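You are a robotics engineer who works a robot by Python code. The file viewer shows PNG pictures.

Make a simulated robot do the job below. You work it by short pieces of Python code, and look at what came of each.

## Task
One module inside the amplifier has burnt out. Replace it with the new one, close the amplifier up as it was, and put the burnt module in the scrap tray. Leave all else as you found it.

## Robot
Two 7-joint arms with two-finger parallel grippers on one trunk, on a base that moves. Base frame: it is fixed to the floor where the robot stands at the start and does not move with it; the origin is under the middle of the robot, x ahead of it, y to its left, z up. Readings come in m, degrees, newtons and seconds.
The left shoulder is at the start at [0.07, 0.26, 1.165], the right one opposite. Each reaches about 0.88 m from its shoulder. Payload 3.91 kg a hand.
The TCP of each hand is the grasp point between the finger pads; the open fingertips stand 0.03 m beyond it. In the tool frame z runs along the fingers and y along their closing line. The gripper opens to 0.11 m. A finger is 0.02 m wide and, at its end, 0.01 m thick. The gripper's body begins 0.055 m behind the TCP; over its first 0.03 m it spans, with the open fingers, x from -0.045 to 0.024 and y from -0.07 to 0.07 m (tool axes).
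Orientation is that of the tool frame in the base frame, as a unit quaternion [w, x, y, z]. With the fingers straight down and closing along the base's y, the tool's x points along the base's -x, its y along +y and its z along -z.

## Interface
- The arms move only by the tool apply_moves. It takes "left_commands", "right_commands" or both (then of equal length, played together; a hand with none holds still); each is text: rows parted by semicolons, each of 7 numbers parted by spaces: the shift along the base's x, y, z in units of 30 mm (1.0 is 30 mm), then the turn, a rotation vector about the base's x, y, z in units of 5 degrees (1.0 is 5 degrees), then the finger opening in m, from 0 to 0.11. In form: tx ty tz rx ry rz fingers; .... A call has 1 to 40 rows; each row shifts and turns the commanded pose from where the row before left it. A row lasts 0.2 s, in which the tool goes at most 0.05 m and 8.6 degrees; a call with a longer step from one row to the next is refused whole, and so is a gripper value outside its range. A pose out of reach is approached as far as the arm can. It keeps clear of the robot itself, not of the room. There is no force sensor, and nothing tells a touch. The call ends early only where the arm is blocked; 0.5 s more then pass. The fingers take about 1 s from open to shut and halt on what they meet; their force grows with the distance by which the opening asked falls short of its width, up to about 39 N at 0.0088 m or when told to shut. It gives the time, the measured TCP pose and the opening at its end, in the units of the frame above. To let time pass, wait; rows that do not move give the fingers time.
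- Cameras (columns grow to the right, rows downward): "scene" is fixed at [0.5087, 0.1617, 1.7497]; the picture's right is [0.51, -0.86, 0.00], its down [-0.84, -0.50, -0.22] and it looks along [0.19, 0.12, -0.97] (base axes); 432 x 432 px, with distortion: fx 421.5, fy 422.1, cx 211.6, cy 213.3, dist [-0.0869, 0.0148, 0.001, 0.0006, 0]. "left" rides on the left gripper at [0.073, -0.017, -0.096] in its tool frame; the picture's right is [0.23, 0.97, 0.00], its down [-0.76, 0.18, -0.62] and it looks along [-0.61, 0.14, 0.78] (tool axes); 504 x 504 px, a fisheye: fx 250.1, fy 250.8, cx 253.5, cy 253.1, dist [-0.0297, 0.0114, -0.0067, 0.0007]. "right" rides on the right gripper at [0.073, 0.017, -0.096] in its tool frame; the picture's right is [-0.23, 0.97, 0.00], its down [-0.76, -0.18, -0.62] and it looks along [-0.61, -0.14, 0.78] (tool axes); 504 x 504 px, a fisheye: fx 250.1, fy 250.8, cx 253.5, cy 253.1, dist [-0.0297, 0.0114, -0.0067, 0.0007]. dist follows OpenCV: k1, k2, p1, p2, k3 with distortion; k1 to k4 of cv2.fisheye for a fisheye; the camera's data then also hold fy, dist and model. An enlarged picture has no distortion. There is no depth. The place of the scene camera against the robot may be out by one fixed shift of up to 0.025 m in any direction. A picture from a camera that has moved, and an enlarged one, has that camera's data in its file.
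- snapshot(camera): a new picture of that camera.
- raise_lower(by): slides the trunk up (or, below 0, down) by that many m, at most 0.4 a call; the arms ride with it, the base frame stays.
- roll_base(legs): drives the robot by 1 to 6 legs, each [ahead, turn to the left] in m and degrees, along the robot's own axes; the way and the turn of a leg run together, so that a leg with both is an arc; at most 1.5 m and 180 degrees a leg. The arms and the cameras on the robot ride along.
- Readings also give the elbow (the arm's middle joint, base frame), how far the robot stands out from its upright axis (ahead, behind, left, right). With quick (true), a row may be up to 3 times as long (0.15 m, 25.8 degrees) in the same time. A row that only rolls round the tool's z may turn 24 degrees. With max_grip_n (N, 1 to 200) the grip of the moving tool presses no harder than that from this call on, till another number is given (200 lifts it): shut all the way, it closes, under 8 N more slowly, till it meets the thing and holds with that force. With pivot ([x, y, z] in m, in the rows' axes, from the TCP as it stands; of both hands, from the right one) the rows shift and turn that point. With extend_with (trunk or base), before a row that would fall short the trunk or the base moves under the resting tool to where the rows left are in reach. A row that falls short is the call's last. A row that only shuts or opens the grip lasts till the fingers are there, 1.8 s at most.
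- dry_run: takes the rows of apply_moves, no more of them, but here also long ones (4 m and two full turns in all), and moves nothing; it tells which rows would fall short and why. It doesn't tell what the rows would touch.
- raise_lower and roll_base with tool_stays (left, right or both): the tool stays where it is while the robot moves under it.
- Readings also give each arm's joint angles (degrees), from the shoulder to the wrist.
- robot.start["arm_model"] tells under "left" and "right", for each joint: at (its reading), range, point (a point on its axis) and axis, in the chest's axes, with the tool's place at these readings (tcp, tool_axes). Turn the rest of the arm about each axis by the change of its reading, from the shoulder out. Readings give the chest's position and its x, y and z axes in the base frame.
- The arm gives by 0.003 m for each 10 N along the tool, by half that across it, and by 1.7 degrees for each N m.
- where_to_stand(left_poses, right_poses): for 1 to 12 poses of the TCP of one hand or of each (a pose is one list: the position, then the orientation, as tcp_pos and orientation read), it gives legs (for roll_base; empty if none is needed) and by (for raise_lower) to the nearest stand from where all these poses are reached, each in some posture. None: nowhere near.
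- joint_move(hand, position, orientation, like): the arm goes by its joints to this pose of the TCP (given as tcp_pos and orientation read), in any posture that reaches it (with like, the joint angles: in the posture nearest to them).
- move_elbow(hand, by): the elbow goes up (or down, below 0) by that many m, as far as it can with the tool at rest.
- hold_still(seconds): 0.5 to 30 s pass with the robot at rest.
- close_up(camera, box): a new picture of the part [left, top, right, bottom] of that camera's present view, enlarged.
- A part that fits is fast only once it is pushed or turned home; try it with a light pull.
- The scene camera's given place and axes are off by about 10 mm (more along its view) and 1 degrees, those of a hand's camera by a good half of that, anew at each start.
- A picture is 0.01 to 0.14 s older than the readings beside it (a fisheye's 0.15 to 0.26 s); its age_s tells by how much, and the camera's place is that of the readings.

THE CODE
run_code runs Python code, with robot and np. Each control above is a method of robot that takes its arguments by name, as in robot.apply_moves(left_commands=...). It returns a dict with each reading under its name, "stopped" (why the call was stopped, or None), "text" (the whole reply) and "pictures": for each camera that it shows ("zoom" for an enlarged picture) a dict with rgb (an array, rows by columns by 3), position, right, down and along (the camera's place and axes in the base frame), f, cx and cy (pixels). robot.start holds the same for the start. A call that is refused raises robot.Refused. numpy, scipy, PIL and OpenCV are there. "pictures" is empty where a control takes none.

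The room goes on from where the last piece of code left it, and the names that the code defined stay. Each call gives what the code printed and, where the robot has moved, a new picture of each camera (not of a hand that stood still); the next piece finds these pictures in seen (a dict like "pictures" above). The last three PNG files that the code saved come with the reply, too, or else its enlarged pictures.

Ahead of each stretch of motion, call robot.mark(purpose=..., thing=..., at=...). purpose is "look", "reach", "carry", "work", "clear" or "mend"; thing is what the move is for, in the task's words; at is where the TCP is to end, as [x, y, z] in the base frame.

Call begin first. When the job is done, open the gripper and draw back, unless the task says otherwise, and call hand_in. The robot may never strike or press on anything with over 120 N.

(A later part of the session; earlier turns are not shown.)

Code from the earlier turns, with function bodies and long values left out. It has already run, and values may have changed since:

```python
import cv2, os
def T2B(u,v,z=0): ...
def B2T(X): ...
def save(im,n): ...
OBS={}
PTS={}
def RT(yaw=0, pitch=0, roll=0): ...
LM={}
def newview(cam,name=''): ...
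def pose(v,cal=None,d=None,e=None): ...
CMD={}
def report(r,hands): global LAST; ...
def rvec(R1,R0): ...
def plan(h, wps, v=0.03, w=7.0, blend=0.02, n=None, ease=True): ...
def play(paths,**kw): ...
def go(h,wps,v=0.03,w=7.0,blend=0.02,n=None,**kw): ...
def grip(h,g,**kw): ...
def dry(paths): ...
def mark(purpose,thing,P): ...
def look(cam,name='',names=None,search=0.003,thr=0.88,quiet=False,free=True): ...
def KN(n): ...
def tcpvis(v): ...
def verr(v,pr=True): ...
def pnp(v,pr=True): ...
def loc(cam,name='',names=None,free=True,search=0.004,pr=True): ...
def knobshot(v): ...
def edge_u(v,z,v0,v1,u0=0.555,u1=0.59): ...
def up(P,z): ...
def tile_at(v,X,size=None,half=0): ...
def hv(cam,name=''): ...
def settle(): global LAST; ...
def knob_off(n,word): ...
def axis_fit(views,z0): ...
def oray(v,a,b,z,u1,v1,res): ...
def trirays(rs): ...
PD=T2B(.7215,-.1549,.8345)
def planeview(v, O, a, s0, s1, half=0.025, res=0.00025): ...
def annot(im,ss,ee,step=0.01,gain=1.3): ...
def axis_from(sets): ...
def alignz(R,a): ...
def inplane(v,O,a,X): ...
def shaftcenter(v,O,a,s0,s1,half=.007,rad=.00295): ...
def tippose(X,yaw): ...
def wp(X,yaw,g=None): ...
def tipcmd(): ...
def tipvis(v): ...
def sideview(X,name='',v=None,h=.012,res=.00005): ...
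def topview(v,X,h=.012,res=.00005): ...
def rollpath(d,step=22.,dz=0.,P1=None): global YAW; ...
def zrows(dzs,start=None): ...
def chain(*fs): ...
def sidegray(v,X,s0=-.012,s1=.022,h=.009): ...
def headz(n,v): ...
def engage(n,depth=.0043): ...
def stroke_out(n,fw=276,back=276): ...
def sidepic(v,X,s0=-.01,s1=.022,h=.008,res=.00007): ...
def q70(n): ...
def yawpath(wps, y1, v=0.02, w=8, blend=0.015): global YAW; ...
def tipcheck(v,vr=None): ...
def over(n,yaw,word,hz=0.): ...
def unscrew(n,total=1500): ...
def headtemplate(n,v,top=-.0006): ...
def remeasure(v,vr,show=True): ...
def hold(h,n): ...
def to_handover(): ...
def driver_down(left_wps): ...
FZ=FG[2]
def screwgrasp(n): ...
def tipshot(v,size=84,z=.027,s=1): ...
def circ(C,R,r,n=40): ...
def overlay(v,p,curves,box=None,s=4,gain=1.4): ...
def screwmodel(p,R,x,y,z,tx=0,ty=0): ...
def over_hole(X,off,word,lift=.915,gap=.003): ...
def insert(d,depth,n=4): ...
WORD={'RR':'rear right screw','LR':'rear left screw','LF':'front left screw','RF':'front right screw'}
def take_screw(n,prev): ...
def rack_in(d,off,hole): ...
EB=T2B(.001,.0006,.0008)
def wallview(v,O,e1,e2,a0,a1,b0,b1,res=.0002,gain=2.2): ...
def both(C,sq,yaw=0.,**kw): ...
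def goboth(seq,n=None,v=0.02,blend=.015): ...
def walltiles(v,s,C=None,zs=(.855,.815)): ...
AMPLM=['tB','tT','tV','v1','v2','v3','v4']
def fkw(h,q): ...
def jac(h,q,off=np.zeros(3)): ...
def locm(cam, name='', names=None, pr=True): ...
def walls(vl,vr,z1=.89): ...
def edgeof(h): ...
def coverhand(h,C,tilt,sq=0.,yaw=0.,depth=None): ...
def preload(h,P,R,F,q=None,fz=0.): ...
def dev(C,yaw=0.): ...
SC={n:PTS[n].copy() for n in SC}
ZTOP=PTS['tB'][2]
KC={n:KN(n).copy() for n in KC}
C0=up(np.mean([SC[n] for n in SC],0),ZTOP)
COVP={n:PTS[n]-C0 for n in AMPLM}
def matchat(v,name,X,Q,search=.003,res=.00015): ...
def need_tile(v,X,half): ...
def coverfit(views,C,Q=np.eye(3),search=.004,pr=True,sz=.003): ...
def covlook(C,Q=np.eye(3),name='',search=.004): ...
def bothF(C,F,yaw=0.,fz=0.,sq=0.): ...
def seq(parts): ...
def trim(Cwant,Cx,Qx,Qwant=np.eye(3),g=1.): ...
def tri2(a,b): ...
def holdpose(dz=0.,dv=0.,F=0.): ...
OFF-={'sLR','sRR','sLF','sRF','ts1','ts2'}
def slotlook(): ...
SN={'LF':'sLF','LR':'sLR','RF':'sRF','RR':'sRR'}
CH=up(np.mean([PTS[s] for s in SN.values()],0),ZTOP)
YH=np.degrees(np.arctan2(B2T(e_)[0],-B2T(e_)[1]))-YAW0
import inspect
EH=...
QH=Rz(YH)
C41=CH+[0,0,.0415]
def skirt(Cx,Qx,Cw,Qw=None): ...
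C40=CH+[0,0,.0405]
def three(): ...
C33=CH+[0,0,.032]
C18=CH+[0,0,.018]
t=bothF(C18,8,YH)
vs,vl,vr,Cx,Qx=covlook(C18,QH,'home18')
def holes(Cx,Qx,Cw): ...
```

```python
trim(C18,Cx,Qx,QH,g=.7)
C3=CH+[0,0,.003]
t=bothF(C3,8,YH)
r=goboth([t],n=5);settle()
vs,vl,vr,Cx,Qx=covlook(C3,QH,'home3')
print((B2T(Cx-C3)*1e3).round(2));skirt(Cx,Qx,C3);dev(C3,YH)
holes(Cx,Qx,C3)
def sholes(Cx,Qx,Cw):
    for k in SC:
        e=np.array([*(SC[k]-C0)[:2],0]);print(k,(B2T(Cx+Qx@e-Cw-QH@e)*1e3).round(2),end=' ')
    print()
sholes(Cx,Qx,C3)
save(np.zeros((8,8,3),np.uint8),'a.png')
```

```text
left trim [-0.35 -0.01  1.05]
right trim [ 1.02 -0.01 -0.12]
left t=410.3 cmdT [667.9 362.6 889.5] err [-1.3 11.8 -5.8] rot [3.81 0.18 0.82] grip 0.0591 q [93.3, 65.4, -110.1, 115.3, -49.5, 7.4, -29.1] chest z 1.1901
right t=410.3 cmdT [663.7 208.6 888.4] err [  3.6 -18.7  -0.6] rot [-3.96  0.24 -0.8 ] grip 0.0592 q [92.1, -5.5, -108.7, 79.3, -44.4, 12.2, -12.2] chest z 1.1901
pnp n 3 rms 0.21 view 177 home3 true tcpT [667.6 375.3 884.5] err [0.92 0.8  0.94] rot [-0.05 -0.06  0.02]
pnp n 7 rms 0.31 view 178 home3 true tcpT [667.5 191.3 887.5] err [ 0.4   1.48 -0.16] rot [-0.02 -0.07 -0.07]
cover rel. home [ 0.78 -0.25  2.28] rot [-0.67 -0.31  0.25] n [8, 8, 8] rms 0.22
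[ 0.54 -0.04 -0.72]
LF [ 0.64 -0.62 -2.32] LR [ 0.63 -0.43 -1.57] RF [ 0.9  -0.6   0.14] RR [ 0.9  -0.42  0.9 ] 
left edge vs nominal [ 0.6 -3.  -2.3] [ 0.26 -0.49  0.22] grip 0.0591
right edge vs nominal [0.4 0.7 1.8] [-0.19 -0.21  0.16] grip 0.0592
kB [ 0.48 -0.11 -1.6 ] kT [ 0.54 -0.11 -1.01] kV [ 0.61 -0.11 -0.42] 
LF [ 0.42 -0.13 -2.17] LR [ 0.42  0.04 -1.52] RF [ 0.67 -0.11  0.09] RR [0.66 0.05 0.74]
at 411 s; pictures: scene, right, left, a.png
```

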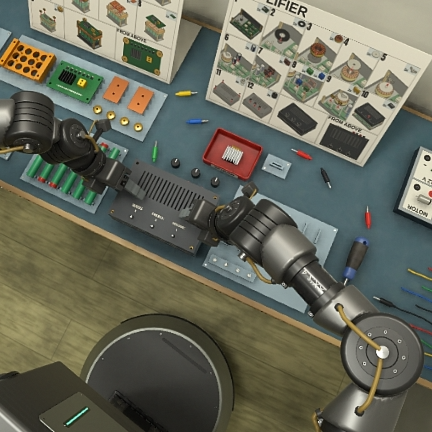

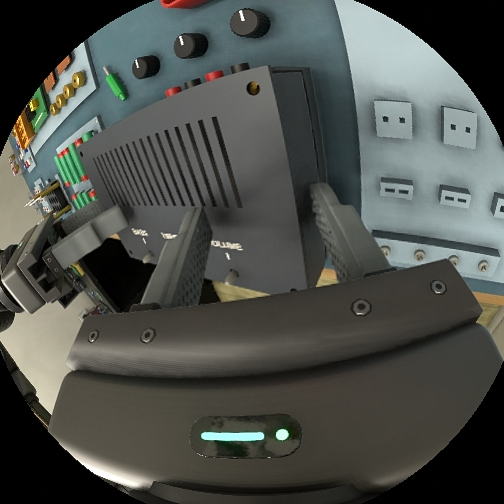

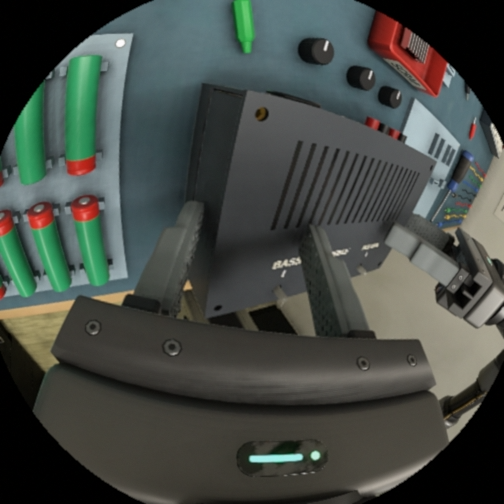

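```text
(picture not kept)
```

```python
trim(C3,Cx,Qx,QH,g=.7)
Cd=CH+[0,0,-.0012]
t=bothF(Cd,8,YH)
r=goboth([t],n=3);settle()
vs,vl,vr,Cx,Qx=covlook(CH,QH,'home0')
print((B2T(Cx-CH)*1e3).round(2));skirt(Cx,Qx,CH);dev(CH,YH)
holes(Cx,Qx,CH)
sholes(Cx,Qx,CH)
save(np.zeros((8,8,3),np.uint8),'a.png')
```

```text
left trim [ 0.53 -0.29 -1.97]
right trim [ 0.8  -0.29  0.49]
left t=411.9 cmdT [667.5 362.8 886.7] err [-0.2 13.3 -4.7] rot [3.72 0.37 0.63] grip 0.059 q [93.0, 65.4, -110.1, 115.1, -49.3, 7.6, -29.4] chest z 1.1901
right t=411.9 cmdT [663.2 208.8 883.9] err [  3.7 -18.5  -0.7] rot [-3.84  0.41 -0.98] grip 0.059 q [91.6, -5.5, -108.9, 79.1, -44.1, 12.1, -12.4] chest z 1.1901
pnp n 3 rms 0.22 view 180 home0 true tcpT [667.1 375.7 883.2] err [-0.24 -0.42  1.2 ] rot [-0.11  0.    0.06]
pnp n 7 rms 0.30 view 181 home0 true tcpT [666.3 191.2 883.8] err [-0.53  0.88  0.56] rot [-0.01  0.02 -0.01]
cover rel. home [ 0.03 -0.48 -0.16] rot [-0.07 -0.09  0.07] n [8, 8, 8] rms 0.29
[-0.21 -0.27 -0.16]
LF [ 0.04 -0.2  -0.4 ] LR [ 0.04 -0.44 -0.18] RF [-0.33 -0.2  -0.14] RR [-0.33 -0.44  0.08] 
left edge vs nominal [ 1.2 -1.5 -0.9] [ 0.16 -0.4   0.08] grip 0.059
right edge vs nominal [0.1 1.2 0.2] [-0.08 -0.19  0.05] grip 0.059
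kB [-0.12 -0.17 -0.31] kT [-0.21 -0.17 -0.25] kV [-0.3  -0.17 -0.18] 
LF [-0.04 -0.16 -0.37] LR [-0.04 -0.37 -0.18] RF [-0.38 -0.16 -0.14] RR [-0.38 -0.38  0.05]
at 412 s; pictures: scene, right, a.png
```

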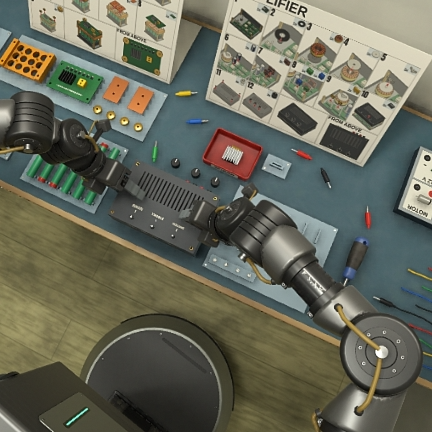

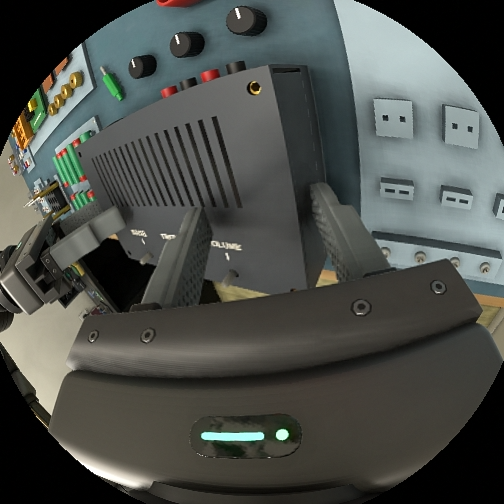

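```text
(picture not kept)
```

```python
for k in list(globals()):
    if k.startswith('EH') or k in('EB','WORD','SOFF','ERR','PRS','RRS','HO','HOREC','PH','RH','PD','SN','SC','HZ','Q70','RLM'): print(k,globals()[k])
print({h:(B2T(EH[h])*1e3).round(2) for h in EH})
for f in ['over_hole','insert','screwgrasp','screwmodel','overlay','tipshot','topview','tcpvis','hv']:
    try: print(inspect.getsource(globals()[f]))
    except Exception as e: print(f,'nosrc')
```

```text
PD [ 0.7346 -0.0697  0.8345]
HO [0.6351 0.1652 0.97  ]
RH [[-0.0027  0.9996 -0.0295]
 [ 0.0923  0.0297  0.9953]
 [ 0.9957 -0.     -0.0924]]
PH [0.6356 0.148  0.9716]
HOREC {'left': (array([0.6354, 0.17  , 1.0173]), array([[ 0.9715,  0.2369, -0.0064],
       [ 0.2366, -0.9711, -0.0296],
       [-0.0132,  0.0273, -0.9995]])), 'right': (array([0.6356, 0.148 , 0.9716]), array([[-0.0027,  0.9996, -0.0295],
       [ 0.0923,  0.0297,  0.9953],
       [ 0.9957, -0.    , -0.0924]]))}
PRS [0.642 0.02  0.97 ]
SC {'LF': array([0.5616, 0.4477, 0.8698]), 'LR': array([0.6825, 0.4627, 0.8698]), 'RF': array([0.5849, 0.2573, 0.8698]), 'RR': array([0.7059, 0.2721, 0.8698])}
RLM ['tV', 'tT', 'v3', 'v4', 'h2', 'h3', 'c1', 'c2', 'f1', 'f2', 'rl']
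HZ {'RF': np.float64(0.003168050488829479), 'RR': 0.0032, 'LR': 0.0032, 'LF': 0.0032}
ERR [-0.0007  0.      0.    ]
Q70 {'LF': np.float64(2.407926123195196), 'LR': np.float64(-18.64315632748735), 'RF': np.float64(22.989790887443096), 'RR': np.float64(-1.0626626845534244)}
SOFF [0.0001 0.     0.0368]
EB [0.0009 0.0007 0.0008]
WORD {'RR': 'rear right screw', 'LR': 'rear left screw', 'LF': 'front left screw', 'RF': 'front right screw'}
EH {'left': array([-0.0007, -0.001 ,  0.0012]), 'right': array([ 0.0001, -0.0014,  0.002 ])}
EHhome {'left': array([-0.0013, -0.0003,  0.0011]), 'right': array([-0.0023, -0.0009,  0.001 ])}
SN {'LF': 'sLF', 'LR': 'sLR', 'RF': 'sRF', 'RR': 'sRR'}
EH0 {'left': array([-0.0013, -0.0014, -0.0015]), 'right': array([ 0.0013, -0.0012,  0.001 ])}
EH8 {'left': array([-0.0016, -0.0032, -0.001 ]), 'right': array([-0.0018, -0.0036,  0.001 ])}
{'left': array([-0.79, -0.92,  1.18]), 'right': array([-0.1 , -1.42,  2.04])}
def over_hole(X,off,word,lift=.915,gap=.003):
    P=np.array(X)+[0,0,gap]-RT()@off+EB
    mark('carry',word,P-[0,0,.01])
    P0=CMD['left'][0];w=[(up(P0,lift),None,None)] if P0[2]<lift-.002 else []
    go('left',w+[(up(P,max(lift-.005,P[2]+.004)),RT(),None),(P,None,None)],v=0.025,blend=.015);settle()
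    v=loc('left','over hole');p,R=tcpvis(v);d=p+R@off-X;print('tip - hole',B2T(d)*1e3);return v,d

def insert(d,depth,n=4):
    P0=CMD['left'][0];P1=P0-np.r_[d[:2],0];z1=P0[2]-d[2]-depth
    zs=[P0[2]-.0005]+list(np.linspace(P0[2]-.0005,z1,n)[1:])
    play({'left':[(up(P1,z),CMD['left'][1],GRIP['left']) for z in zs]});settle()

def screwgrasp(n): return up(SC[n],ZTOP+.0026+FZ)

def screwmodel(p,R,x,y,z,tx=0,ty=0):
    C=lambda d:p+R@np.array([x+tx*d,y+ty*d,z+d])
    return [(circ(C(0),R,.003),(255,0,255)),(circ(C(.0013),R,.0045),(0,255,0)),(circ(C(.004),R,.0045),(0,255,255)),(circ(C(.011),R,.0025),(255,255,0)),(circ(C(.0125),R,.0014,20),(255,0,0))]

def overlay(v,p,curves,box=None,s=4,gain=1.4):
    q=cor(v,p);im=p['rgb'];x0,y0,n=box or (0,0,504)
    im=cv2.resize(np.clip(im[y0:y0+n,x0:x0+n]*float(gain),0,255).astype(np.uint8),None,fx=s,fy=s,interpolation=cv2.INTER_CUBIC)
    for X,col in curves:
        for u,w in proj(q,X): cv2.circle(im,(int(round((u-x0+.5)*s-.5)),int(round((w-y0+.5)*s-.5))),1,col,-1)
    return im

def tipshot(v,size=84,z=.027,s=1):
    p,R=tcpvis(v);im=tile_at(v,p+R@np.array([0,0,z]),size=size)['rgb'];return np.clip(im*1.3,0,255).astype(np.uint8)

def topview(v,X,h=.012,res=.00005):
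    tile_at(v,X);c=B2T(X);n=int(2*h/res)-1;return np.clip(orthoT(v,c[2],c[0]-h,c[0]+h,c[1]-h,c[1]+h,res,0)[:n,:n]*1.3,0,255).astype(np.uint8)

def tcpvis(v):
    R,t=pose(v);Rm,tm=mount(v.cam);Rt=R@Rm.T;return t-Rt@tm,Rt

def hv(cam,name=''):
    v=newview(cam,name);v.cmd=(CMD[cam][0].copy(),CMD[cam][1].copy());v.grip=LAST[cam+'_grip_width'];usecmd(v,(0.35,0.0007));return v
at 412 s; pictures: none, as the robot has not moved
```

```python
EH={'left':T2B(-.0012,-.0009,-.0008),'right':T2B(.0006,-.0013,.0014)}
t0=bothF(CH+[0,0,-.0003],0,YH);t1=bothF(CH+[0,0,.0015],0,YH,sq=-.006)
mark('clear','cover',t1['left'][0]+[0,0,.075])
r=play(seq([(t0,5),(t1,2)]))
LAST=robot.raise_lower(by=.075)
for h in CMD: CMD[h]=(CMD[h][0]+[0,0,.075],CMD[h][1])
report(LAST,['left','right'])
settle()
for n in ('sLR','sRR','sLF','sRF','ts1','ts2','cp1','cp2'): OFF.add(n)
vs,vl,vr,Cx,Qx=covlook(CH,QH,'homefree')
print((B2T(Cx-CH)*1e3).round(2));skirt(Cx,Qx,CH);holes(Cx,Qx,CH);sholes(Cx,Qx,CH)
for n in('h1','h2','h3','h4'): print(n,B2T(PTS[n]))
for n in SN: print(n,B2T(PTS[SN[n]]),B2T(SC[n]))
ims=[]
for n in ('LR','RR','LF','RF'):
    X=up(PTS[SN[n]],ZTOP);ims.append(topview(vs,X,h=.008))
save(np.hstack(ims),'a.png')
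```

```text
left t=414.5 cmdT [667.5 384.6 885.3] err [-3.  -1.9 -2.8] rot [ 0.28 -0.16  0.13] grip 0.0549 q [93.0, 66.3, -109.9, 114.9, -50.0, 8.1, -30.2] chest z 1.1901
right t=414.5 cmdT [666.3 184.3 883.1] err [-0.4  0.2  1.8] rot [-0.29 -0.01 -0.14] grip 0.0545 q [91.8, -4.7, -108.8, 80.0, -44.4, 11.9, -12.2] chest z 1.1901
left t=416.5 cmdT [667.5 384.6 960.3] err [-1.4 -1.6 -2.5] rot [ 0.28 -0.16  0.13] grip 0.0549 q [94.0, 66.2, -111.1, 114.9, -49.6, 8.3, -30.1] chest z 1.2647
right t=416.5 cmdT [666.3 184.3 958.1] err [-0.8 -0.9  1.8] rot [-0.18  0.04 -0.37] grip 0.0545 q [92.3, -4.8, -109.6, 80.4, -43.4, 12.2, -11.5] chest z 1.2647
pnp n 8 rms 0.27 view 183 homefree true tcpT [666.7 382.8 958.9] err [ 0.49 -0.33  0.8 ] rot [0.03 0.   0.06]
pnp n 9 rms 0.38 view 184 homefree true tcpT [666.  184.9 959.8] err [ 0.35  1.48 -0.53] rot [ 0.01 -0.01  0.16]
cover rel. home [-0.05 -0.28  0.01] rot [0.03 0.01 0.12] n [8, 10, 10] rms 0.14
[-0.29 -0.07  0.01]
LF [-0.2   0.02  0.07] LR [-0.2  -0.11  0.05] RF [-0.39  0.02 -0.04] RR [-0.39 -0.11 -0.05] 
kB [-0.25 -0.02  0.04] kT [-0.29 -0.02  0.02] kV [-0.34 -0.02 -0.01] 
LF [-0.21 -0.01  0.07] LR [-0.21 -0.12  0.05] RF [-0.38 -0.01 -0.03] RR [-0.38 -0.12 -0.05] 
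h1 [0.6152 0.1322 0.8173]
h2 [0.6155 0.1044 0.8173]
h3 [0.6156 0.0763 0.8173]
h4 [0.6157 0.0484 0.8172]
LF [0.61   0.3786 0.8635] [0.61   0.3791 0.8698]
LR [0.7317 0.3798 0.8635] [0.7318 0.3799 0.8698]
RF [0.6114 0.187  0.8635] [0.6109 0.1874 0.8698]
RR [0.7334 0.188  0.8635] [0.7329 0.1879 0.8698]
at 417 s; pictures: scene, right, left, a.png
```

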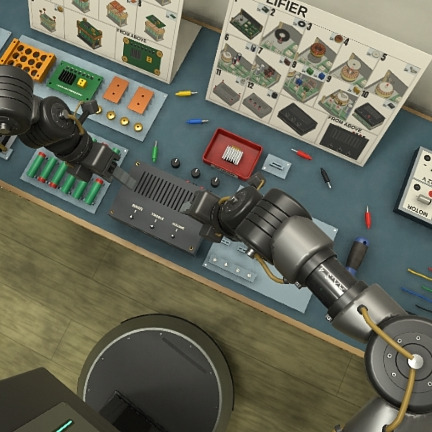

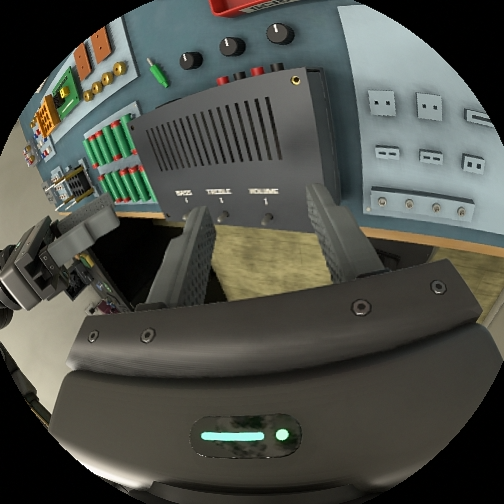

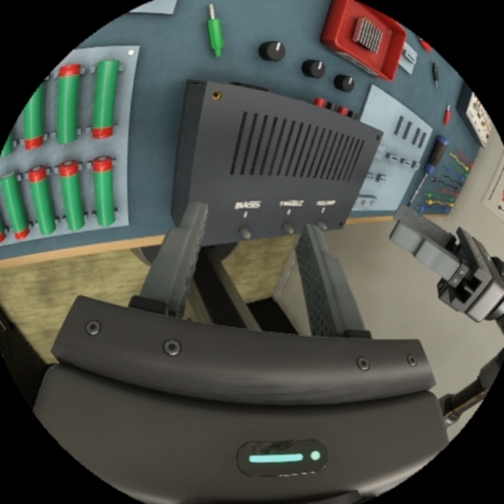

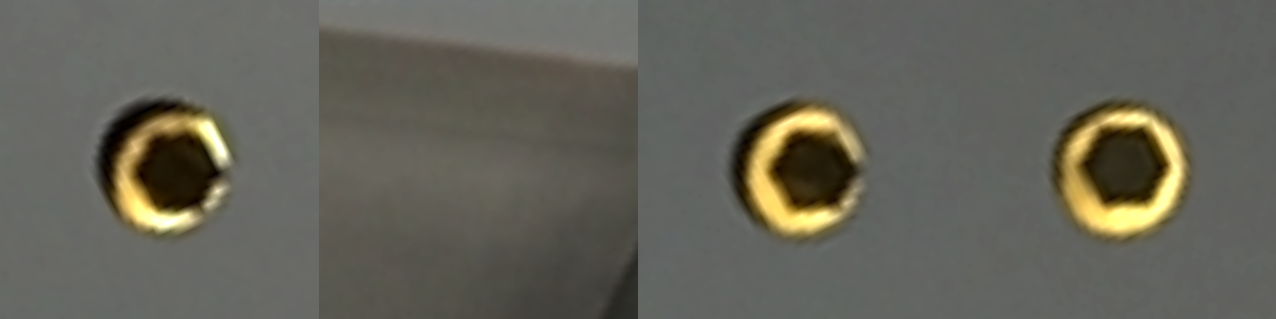

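```python
for n in AMPLM:
    PTS[n]=Cx+Qx@COVP[n];OFF.discard(n)
CX_ON,QX_ON=Cx.copy(),Qx.copy()
HP={n:up(PTS[SN[n]],ZTOP) for n in SN}
SC0={n:SC[n].copy() for n in SC}
for n in SC: SC[n]=up(HP[n],SC0[n][2])
print(FZ,B2T(PD))
# rack screws from right camera and scene
ims=[topview(vs,PTS[n]+[0,0,.004],h=.008) for n in('h1','h2','h3','h4')]
ims2=[topview(vr,PTS[n]+[0,0,.004],h=.008) for n in('h1','h2','h3','h4')]
save(np.vstack([np.hstack(ims),np.hstack(ims2)]),'a.png')
def rackgrasp(n): return PTS[n]+[0,0,.0005+FZ]
P1=rackgrasp('h1')+[0,0,.009]+EB
pl=plan('left',[(T2B(.625,.16,.945),RT(),.019),(up(P1,.90),None,None),(P1,None,None)],v=.03,blend=.03)
pr=plan('right',[(T2B(.69,0,.97),RT(),.05),(PD+[0,0,.10],None,None)],v=.03,blend=.03)
print(len(pl),len(pr));n=max(len(pl),len(pr))
r=dry({'left':pl+[pl[-1]]*(n-len(pl)),'right':pr+[pr[-1]]*(n-len(pr))})
save(np.vstack([np.hstack(ims),np.hstack(ims2)]),'a.png')
```

```text
0.028461138293781958 [ 0.7215 -0.1549  0.8345]
13 14
every row is in reach
at 417 s; pictures: scene, a.png
```

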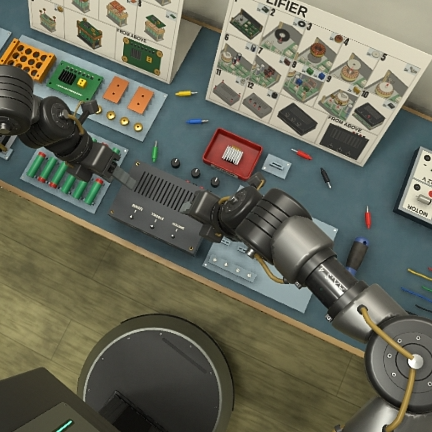

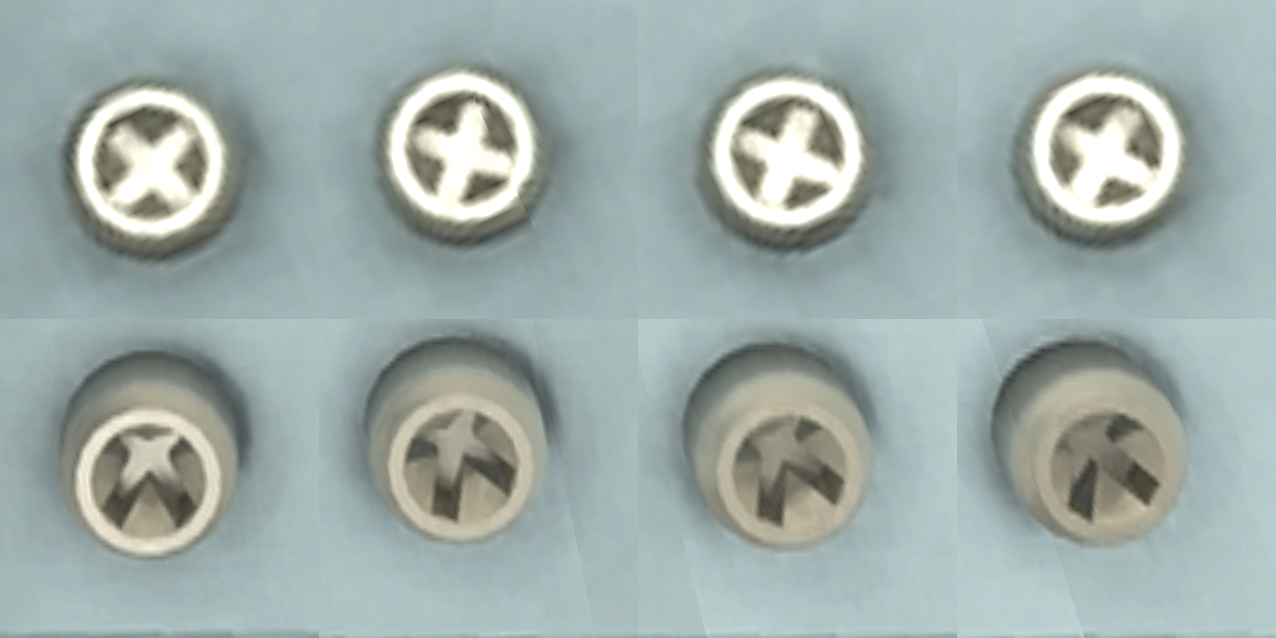

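```python
RK={'RF':PTS['h1']+T2B(-.0001,.0005,0),'RR':PTS['h2']+T2B(.0006,.0008,0),'LR':PTS['h3']+T2B(.0004,.0005,0),'LF':PTS['h4']+T2B(.0004,.0006,0)}
def rackgrasp(n): return RK[n]+[0,0,.0006+FZ]
P1=rackgrasp('RF')+[0,0,.008]+EB
pl=plan('left',[(T2B(.625,.165,.95),RT(),.019),(up(P1,.90),None,None),(P1,None,None)],v=.03,blend=.03,n=15)
pr=plan('right',[(T2B(.69,0,.97),RT(),.05),(PD+[0,0,.10],None,None)],v=.03,blend=.03,n=14)
mark('reach',WORD['RF'],P1-[0,0,.008])
r=play({'left':pl,'right':pr});settle()
v=loc('left','over rack RF');p,R=tcpvis(v);d=p-rackgrasp('RF');print('tcp - grasp',(B2T(d)*1e3).round(2))
save(tipshot(v,size=100,z=.033),'a.png')
```

```text
left t=420.5 cmdT [616.1 133.3 855.1] err [ 0.5 -1.5 -2.6] rot [0.   0.   0.18] grip 0.0189 q [85.3, 8.2, -115.5, 98.5, -64.7, -8.4, 11.2] chest z 1.2671
right t=420.5 cmdT [ 721.5 -154.9  934.5] err [ 0.5 -1.5  3.7] rot [ 0.01  0.11 -0.05] grip 0.051 q [98.2, 13.3, -124.6, 73.1, -60.5, 16.7, -39.6] chest z 1.2671
pnp n 7 rms 0.39 view 185 over rack RF true tcpT [617.  131.8 853.2] err [ 0.97 -1.5  -1.89] rot [-0.08 -0.25  0.28]
tcp - grasp [ 1.97 -0.9   6.91]
at 421 s; pictures: scene, right, left, a.png
```

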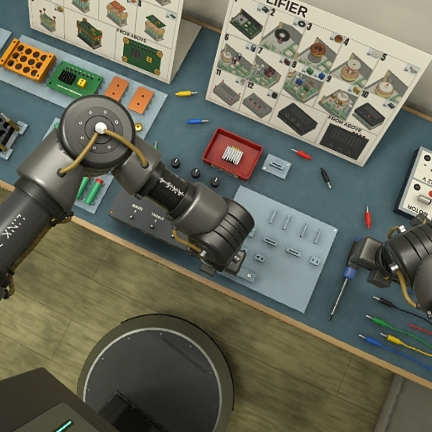

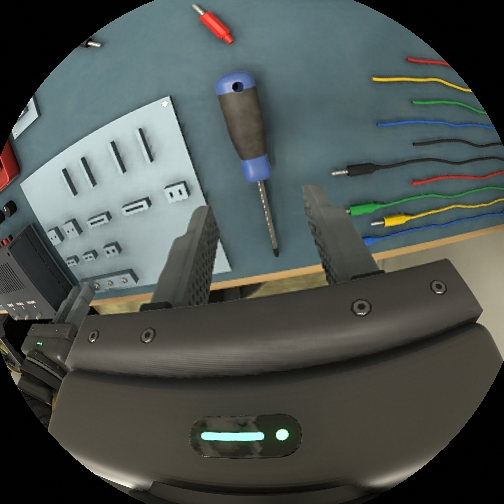

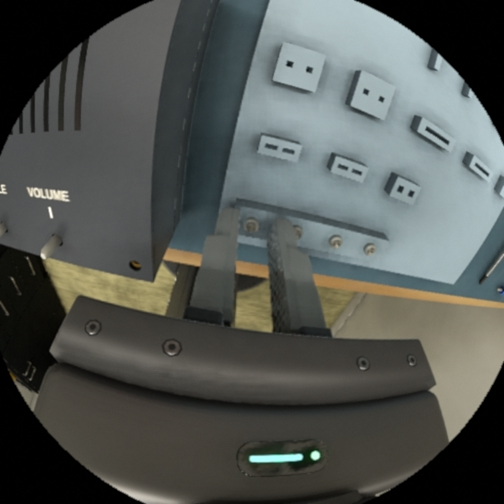

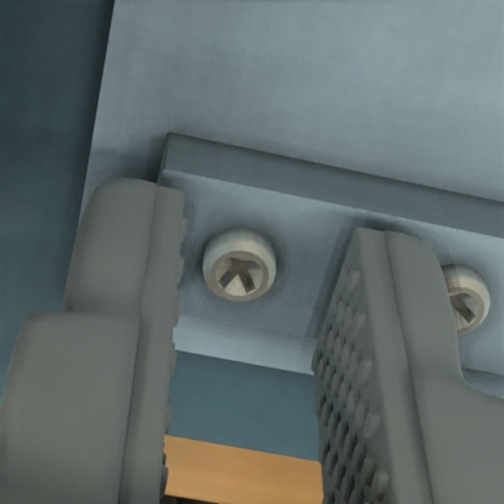

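```python
def headcurves(X):
    R=RT();p=X+[0,0,.004]
    return screwmodel(p,R,0,0,0)[:3]
def headshot(v,X,size=84):
    t=tile_at(v,X+[0,0,.002],size=size);return overlay(v,t,headcurves(X),s=1,gain=1.3)
a=headshot(v,RK['RF'])
go('left',[(CMD['left'][0]-d*np.array([.85,.85,1])+[0,0,.0002],None,None)],n=3);settle()
v=loc('left','at rack RF');p,R=tcpvis(v);d=p-rackgrasp('RF');print('tcp - grasp',(B2T(d)*1e3).round(2))
save(np.hstack([a,headshot(v,RK['RF'])]),'a.png')
```

```text
left t=422.1 cmdT [614.4 134.1 848.4] err [-2.  -0.9 -3.5] rot [0.  0.  0.3] grip 0.0189 q [84.6, 8.2, -115.9, 98.5, -64.3, -9.2, 11.2] chest z 1.2671
pnp n 7 rms 0.35 view 186 at rack RF true tcpT [614.3 133.2 846.9] err [-0.13 -0.9  -1.5 ] rot [-0.01 -0.16  0.32]
tcp - grasp [-0.8   0.46  0.59]
at 423 s; pictures: scene, left, a.png
```

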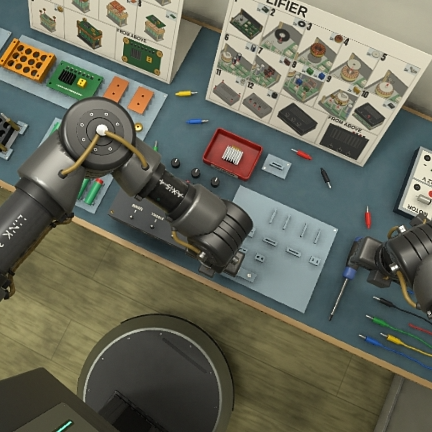

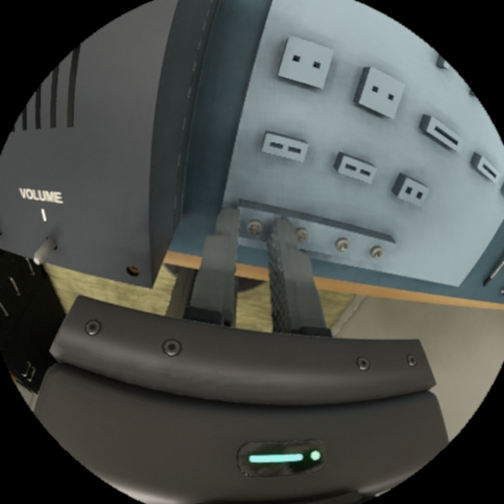

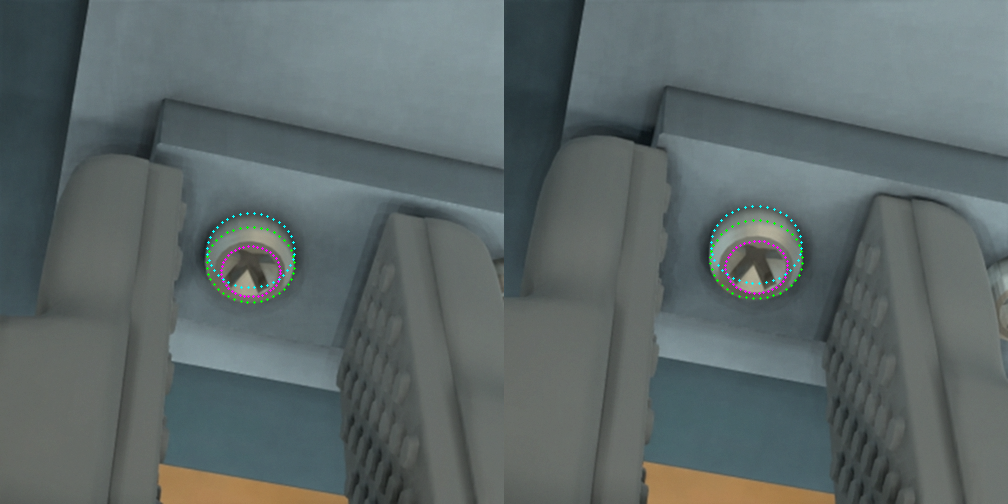

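```python
Pg=CMD['left'][0]-d*np.array([.5,.5,1])
play({'left':[(Pg,RT(),.019),(Pg,RT(),0.)]},max_grip_n=15);settle()
v=loc('left','grip rack RF');p,R=tcpvis(v);print('head in tool',(R.T@(RK['RF']+[0,0,.004]-p)*1e3).round(2))
a=headshot(v,RK['RF'])
save(a,'a.png')
```

```text
left t=423.5 cmdT [614.8 133.9 847.8] err [-2.1 -0.9 -3. ] rot [0.01 0.11 0.3 ] grip 0.0085 q [84.5, 8.2, -115.8, 98.3, -64.3, -9.1, 11.1] chest z 1.2671
pnp n 7 rms 0.37 view 187 grip rack RF true tcpT [614.6 133.  846.9] err [-0.23 -0.89 -0.91] rot [-0.01 -0.11  0.31]
head in tool [ 0.46  0.24 25.65]
at 424 s; pictures: scene, left, a.png
```

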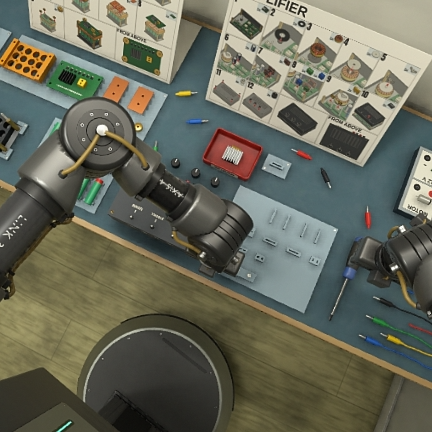

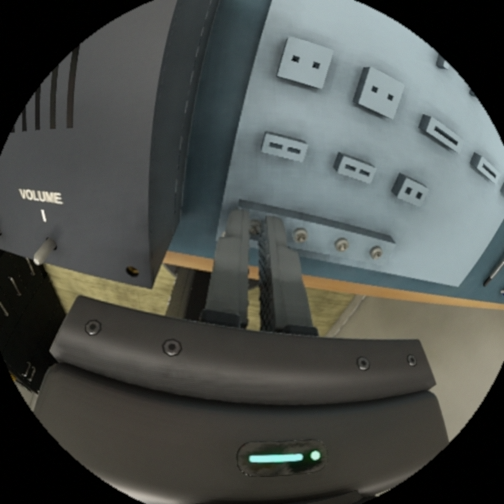

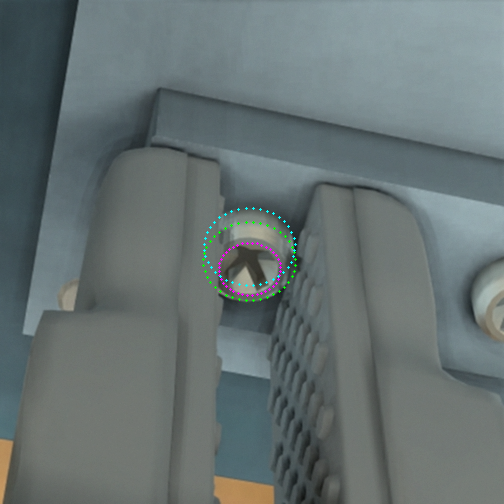

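```python
off=np.array([.00046,.0001,.02565+.0125])
EB=T2B(.0003,.0009,.0012)
v,d=over_hole(HP['RF'],off,WORD['RF'],lift=.915,gap=.003)
def heldshot(v,off,size=84,tx=0,ty=0,X=None):
    p,R=tcpvis(v);t=tile_at(v,p+R@np.array([0,0,.033]),size=size)
    cur=screwmodel(p,R,off[0],off[1],off[2]-.0125,tx,ty)
    if X is not None: cur=cur+[(circ(X,RT(),.00325),(255,255,255))]
    return np.hstack([np.clip(t['rgb']*1.4,0,255).astype(np.uint8),overlay(v,t,cur,s=1)])
save(heldshot(v,off,X=HP['RF']),'a.png')
```

```text
left t=426.1 cmdT [611.3 188.  908.8] err [-0.9 -0.4 -2.1] rot [0.01 0.11 0.18] grip 0.0078 q [91.6, 17.1, -113.6, 112.6, -67.9, -7.3, 15.4] chest z 1.2674
pnp n 14 rms 0.27 view 188 over hole true tcpT [611.2 187.  907.5] err [-0.09 -0.96 -1.28] rot [-0.   -0.06  0.31]
tip - hole [ 0.2541 -0.0559  2.9245]
at 427 s; pictures: scene, left, a.png
```

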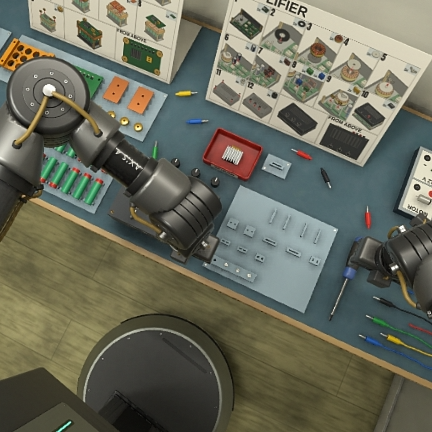

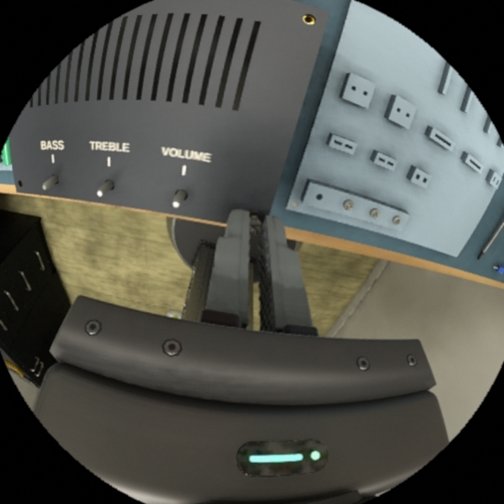

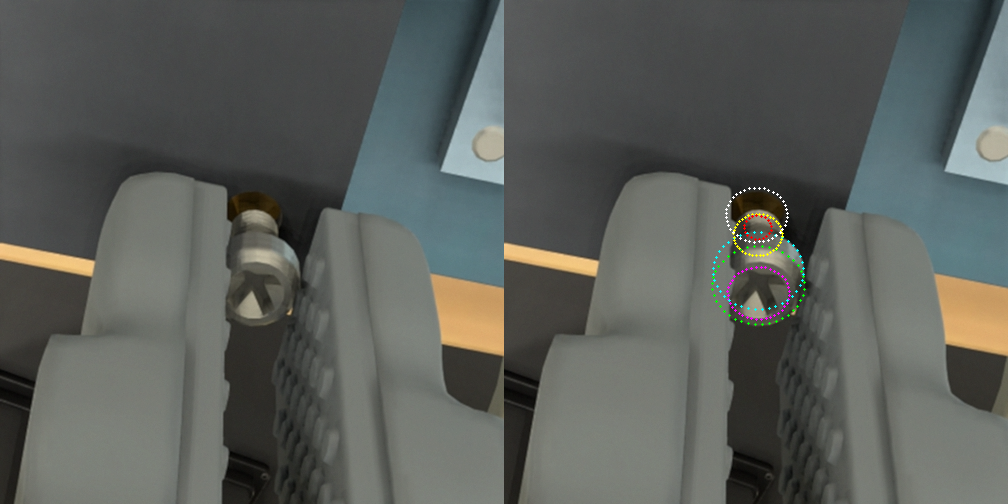

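```python
insert(d,.0053)
v=loc('left','in hole RF');p,R=tcpvis(v);print('tip - hole',(B2T(p+R@off-HP['RF'])*1e3).round(2),LAST['left_grip_width'])
save(heldshot(v,off,X=HP['RF']),'a.png')
```

```text
left t=427.7 cmdT [611.  188.  900.6] err [-1.9 -1.3 -2.2] rot [0.01 0.11 0.3 ] grip 0.0078 q [90.5, 17.0, -114.0, 111.8, -67.5, -8.2, 14.8] chest z 1.2674
pnp n 13 rms 0.97 view 189 in hole RF true tcpT [610.8 187.1 899.1] err [-0.19 -0.92 -1.44] rot [0.03 0.08 0.32]
tip - hole [-0.2   0.06 -5.46] 0.0078
at 428 s; pictures: scene, left, a.png
```

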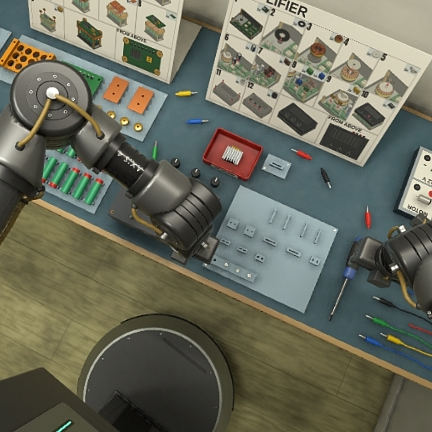

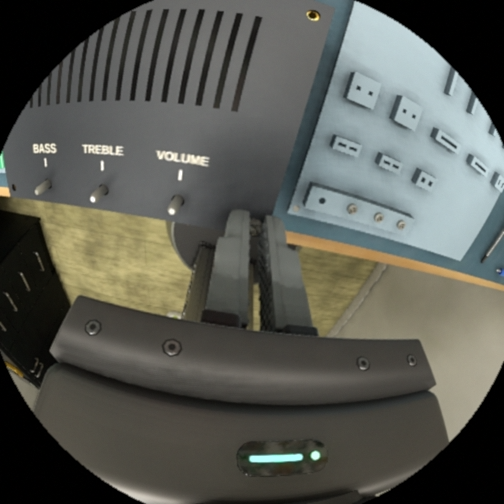

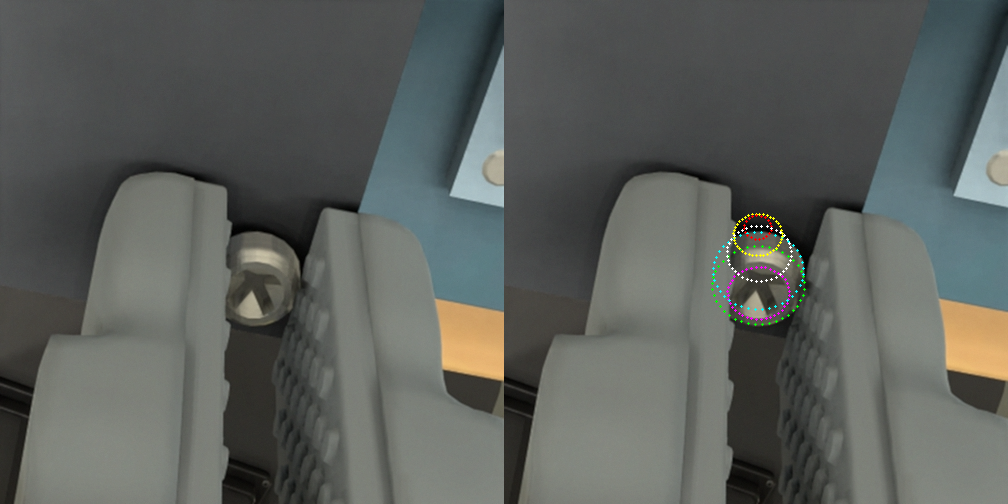

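```python
mark('clear',WORD['RF'],CMD['left'][0]+[0,0,.015])
grip('left',.019);settle()
v=loc('left','released RF')
save(np.hstack([headshot(v,HP['RF']+[0,0,.0032]),heldshot(v,off)[:,:504]]),'a.png')
```

```text
left t=429.0 cmdT [611.  188.  900.6] err [-1.7 -1.4 -2.4] rot [0.01 0.11 0.3 ] grip 0.0189 q [90.5, 17.0, -114.0, 111.8, -67.5, -8.2, 14.8] chest z 1.2674
pnp n 13 rms 1.00 view 190 released RF true tcpT [611.  187.1 899. ] err [-0.04 -0.95 -1.62] rot [0.03 0.09 0.32]
at 430 s; pictures: scene, left, a.png
```

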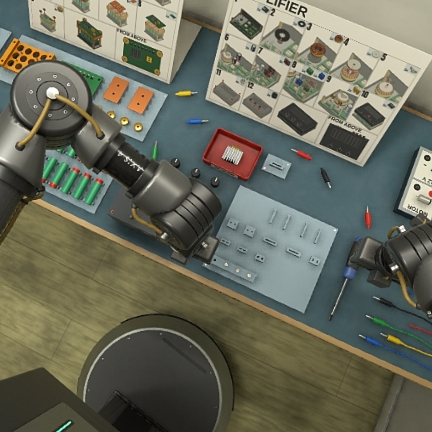

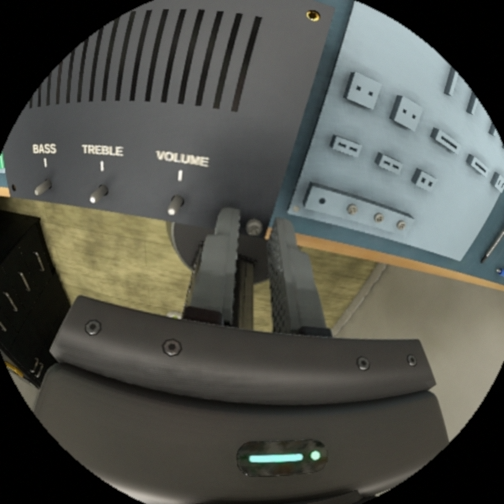

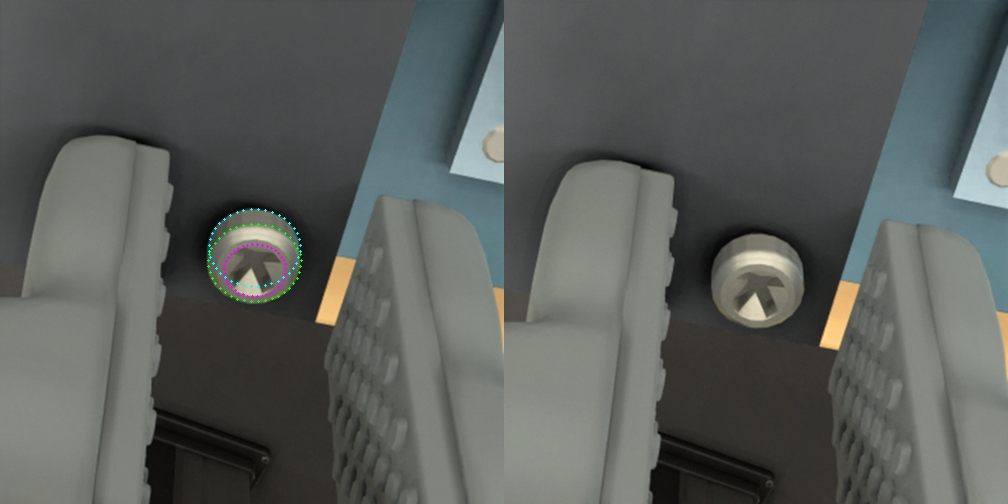

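```python
EBR=T2B(.0001,.0010,.0015)
def fetch(n,via=None,lift=.918):
    P1=rackgrasp(n)+[0,0,.007]+EBR;P0=CMD['left'][0]
    mark('reach',WORD[n],P1-[0,0,.007])
    go('left',[(up(P0,lift),None,.019)]+(via or [])+[(up(P1,.905),RT(),None),(P1,None,None)],v=.03,blend=.02);settle()
    v=loc('left','over rack '+n);p,R=tcpvis(v);d=p-rackgrasp(n);print('tcp - grasp',(B2T(d)*1e3).round(2))
    assert np.abs(d[:2]).max()<.004
    go('left',[(CMD['left'][0]-d*np.array([.7,.7,1]),None,None)],n=3);settle()
    v=loc('left','at rack '+n);p,R=tcpvis(v);d=p-rackgrasp(n);print('tcp - grasp',(B2T(d)*1e3).round(2))
    return v,d
v,d=fetch('RR')
save(headshot(v,RK['RR']),'a.png')
```

```text
left t=431.5 cmdT [616.2 106.2 854.8] err [-0.7 -0.7 -1.6] rot [0.12 0.11 0.3 ] grip 0.0189 q [85.2, 4.3, -115.2, 94.6, -64.9, -6.6, 11.6] chest z 1.2673
pnp n 8 rms 0.64 view 191 over rack RR true tcpT [616.1 105.9 854.2] err [-0.14 -0.23 -0.58] rot [-0.06  0.06  0.29]
tcp - grasp [-0.04  0.77  7.92]
left t=432.8 cmdT [616.3 105.6 846.9] err [-2.2  0.2 -0.5] rot [0.  0.  0.3] grip 0.0189 q [84.4, 4.2, -115.6, 94.0, -64.4, -7.3, 11.2] chest z 1.2674
pnp n 7 rms 0.81 view 192 at rack RR true tcpT [615.2 106.3 847.1] err [-1.08  0.67  0.16] rot [0.02 0.12 0.31]
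tcp - grasp [-0.95  1.13  0.74]
at 433 s; pictures: scene, left, a.png
```

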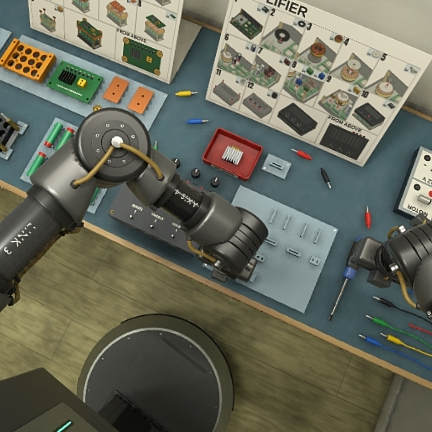

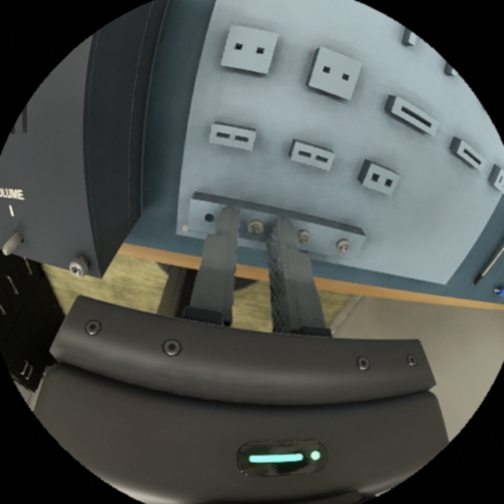

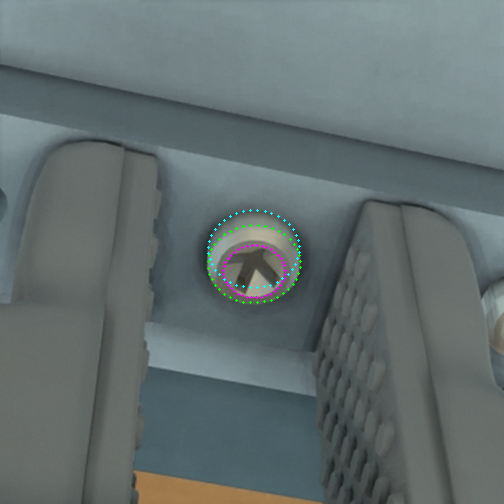

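```python
print([n for n in LM if (v.id,n) in OBS], [n for n in('LF','LR','RF','RR') if n in LM])
for n in('LF','LR','RF','RR'): OFF.add(n)
def take(n,d):
    Pg=CMD['left'][0]-np.r_[d[:2]*.7,0]+[0,0,-(d[2]-.0007)]
    play({'left':[(Pg,RT(),.019),(Pg,RT(),0.)]},max_grip_n=15);settle()
    assert .007<LAST['left_grip_width']<.0095
    v=loc('left','grip rack '+n);p,R=tcpvis(v);o=R.T@(RK[n]+[0,0,.004]-p);print('head in tool',(o*1e3).round(2))
    return v,np.array([o[0],.0001,o[2]+.0125])
v,off=take('RR',d);a=headshot(v,RK['RR'])
v,d=over_hole(HP['RR'],off,WORD['RR'],lift=.922,gap=.003)
save(np.hstack([a,heldshot(v,off,X=HP['RR'])]),'a.png')
```

```text
['v4', 'c1', 'c2', 'f1', 'f2', 'rl', 'pin1'] []
left t=434.6 cmdT [616.9 104.8 846.9] err [-1.6 -0.8 -0.4] rot [0.  0.  0.3] grip 0.0077 q [84.4, 4.0, -115.6, 93.6, -64.4, -7.1, 11.1] chest z 1.2673
pnp n 7 rms 0.66 view 193 grip rack RR true tcpT [616.  104.4 847.1] err [-0.96 -0.47  0.25] rot [-0.08  0.08  0.34]
head in tool [ 0.21 -0.84 25.85]
left t=437.9 cmdT [733.5 189.  909. ] err [-0.9 -0.1 -1.6] rot [0.12 0.11 0.3 ] grip 0.0076 q [92.6, 16.0, -116.1, 85.5, -64.9, 4.5, -8.4] chest z 1.267
pnp n 18 rms 0.85 view 194 over hole true tcpT [733.2 189.4 907.6] err [-0.32  0.32 -1.41] rot [ 0.03 -0.02  0.36]
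tip - hole [-0.0083  1.2398  2.7856]
at 438 s; pictures: scene, left, a.png
```

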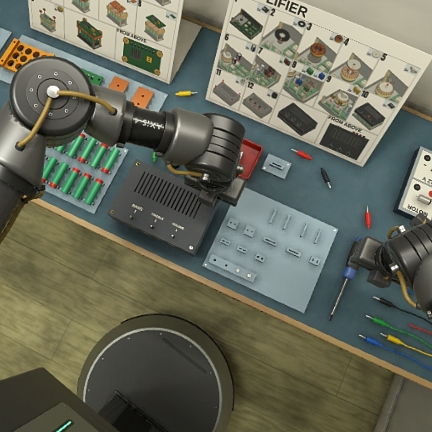

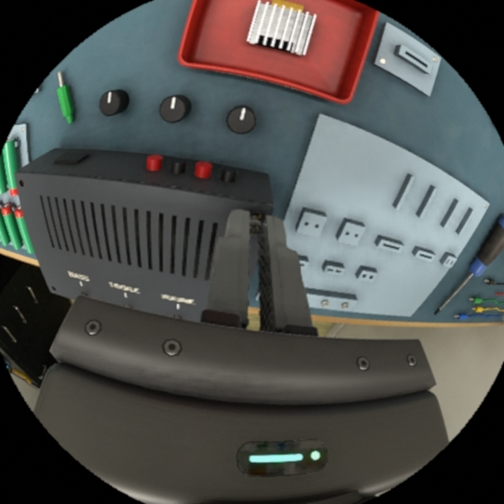

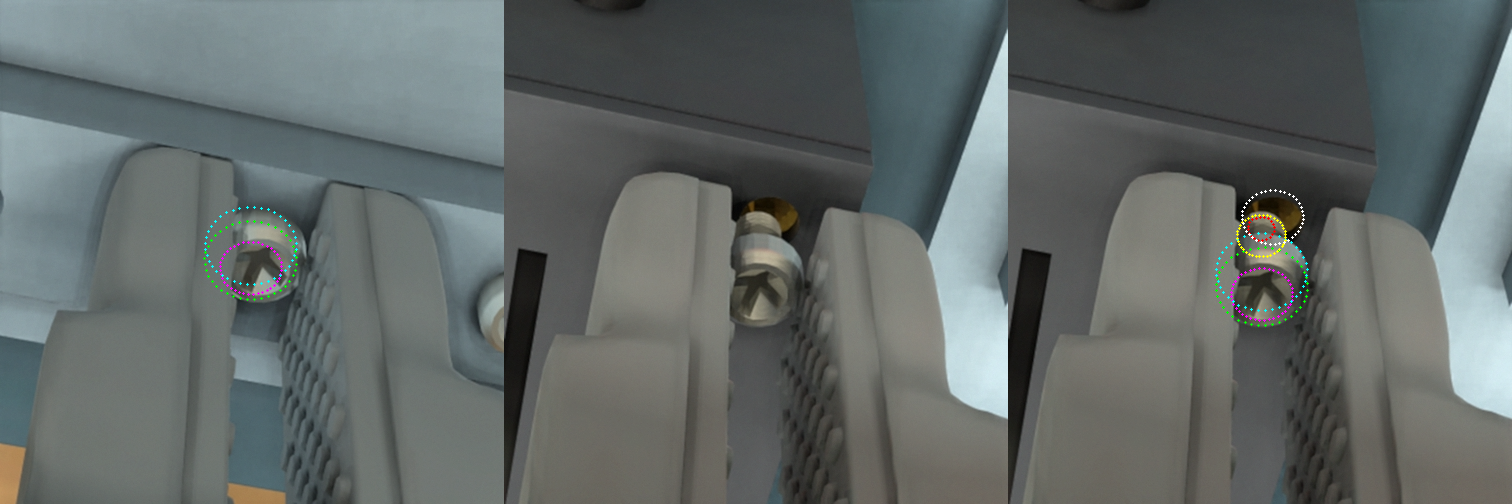

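```python
def resid(v):
    R,t=pose(v)
    for n in LM:
        if (v.id,n) in OBS and n not in OFF:
            dd=R@OBS[(v.id,n)][0];X=t+dd*(PTS[n][2]-t[2])/dd[2];print(n,(B2T(X-PTS[n])*1e3).round(2)[:2],end='; ')
    print()
resid(v)
vs=newview('scene','chk');Cx,Qx=coverfit([vs],CH,QH,sz=.0002)
print((B2T(Cx-CX_ON)*1e3).round(2))
save(np.hstack([topview(vs,HP[n],h=.008) for n in('LR','LF')]+[topview(vs,HP['RF']+[0,0,.0072],h=.008)]),'a.png')
```

```text
tB [0.04 0.09]; tT [-0.05  0.12]; tV [-0.23  0.11]; v1 [ 0.12 -0.02]; v2 [ 0.03 -0.1 ]; v3 [-0.21  0.04]; v4 [-0.23  0.03]; c1 [0.07 0.03]; c2 [0.08 0.02]; f2 [0.07 0.09]; rl [0.06 0.02]; tm [0.12 0.02]; pB [ 0.03 -0.08]; pT [ 0.04 -0.08]; pV [ 0.03 -0.08]; v5 [-0.04 -0.1 ]; v6 [-0.11 -0.11]; v7 [-0.01  0.04]; 
cover rel. home [-0.23 -0.15  0.01] rot [-0.05 -0.05  0.01] n [9] rms 0.17
[-0.18  0.12  0.  ]
at 438 s; pictures: a.png
```

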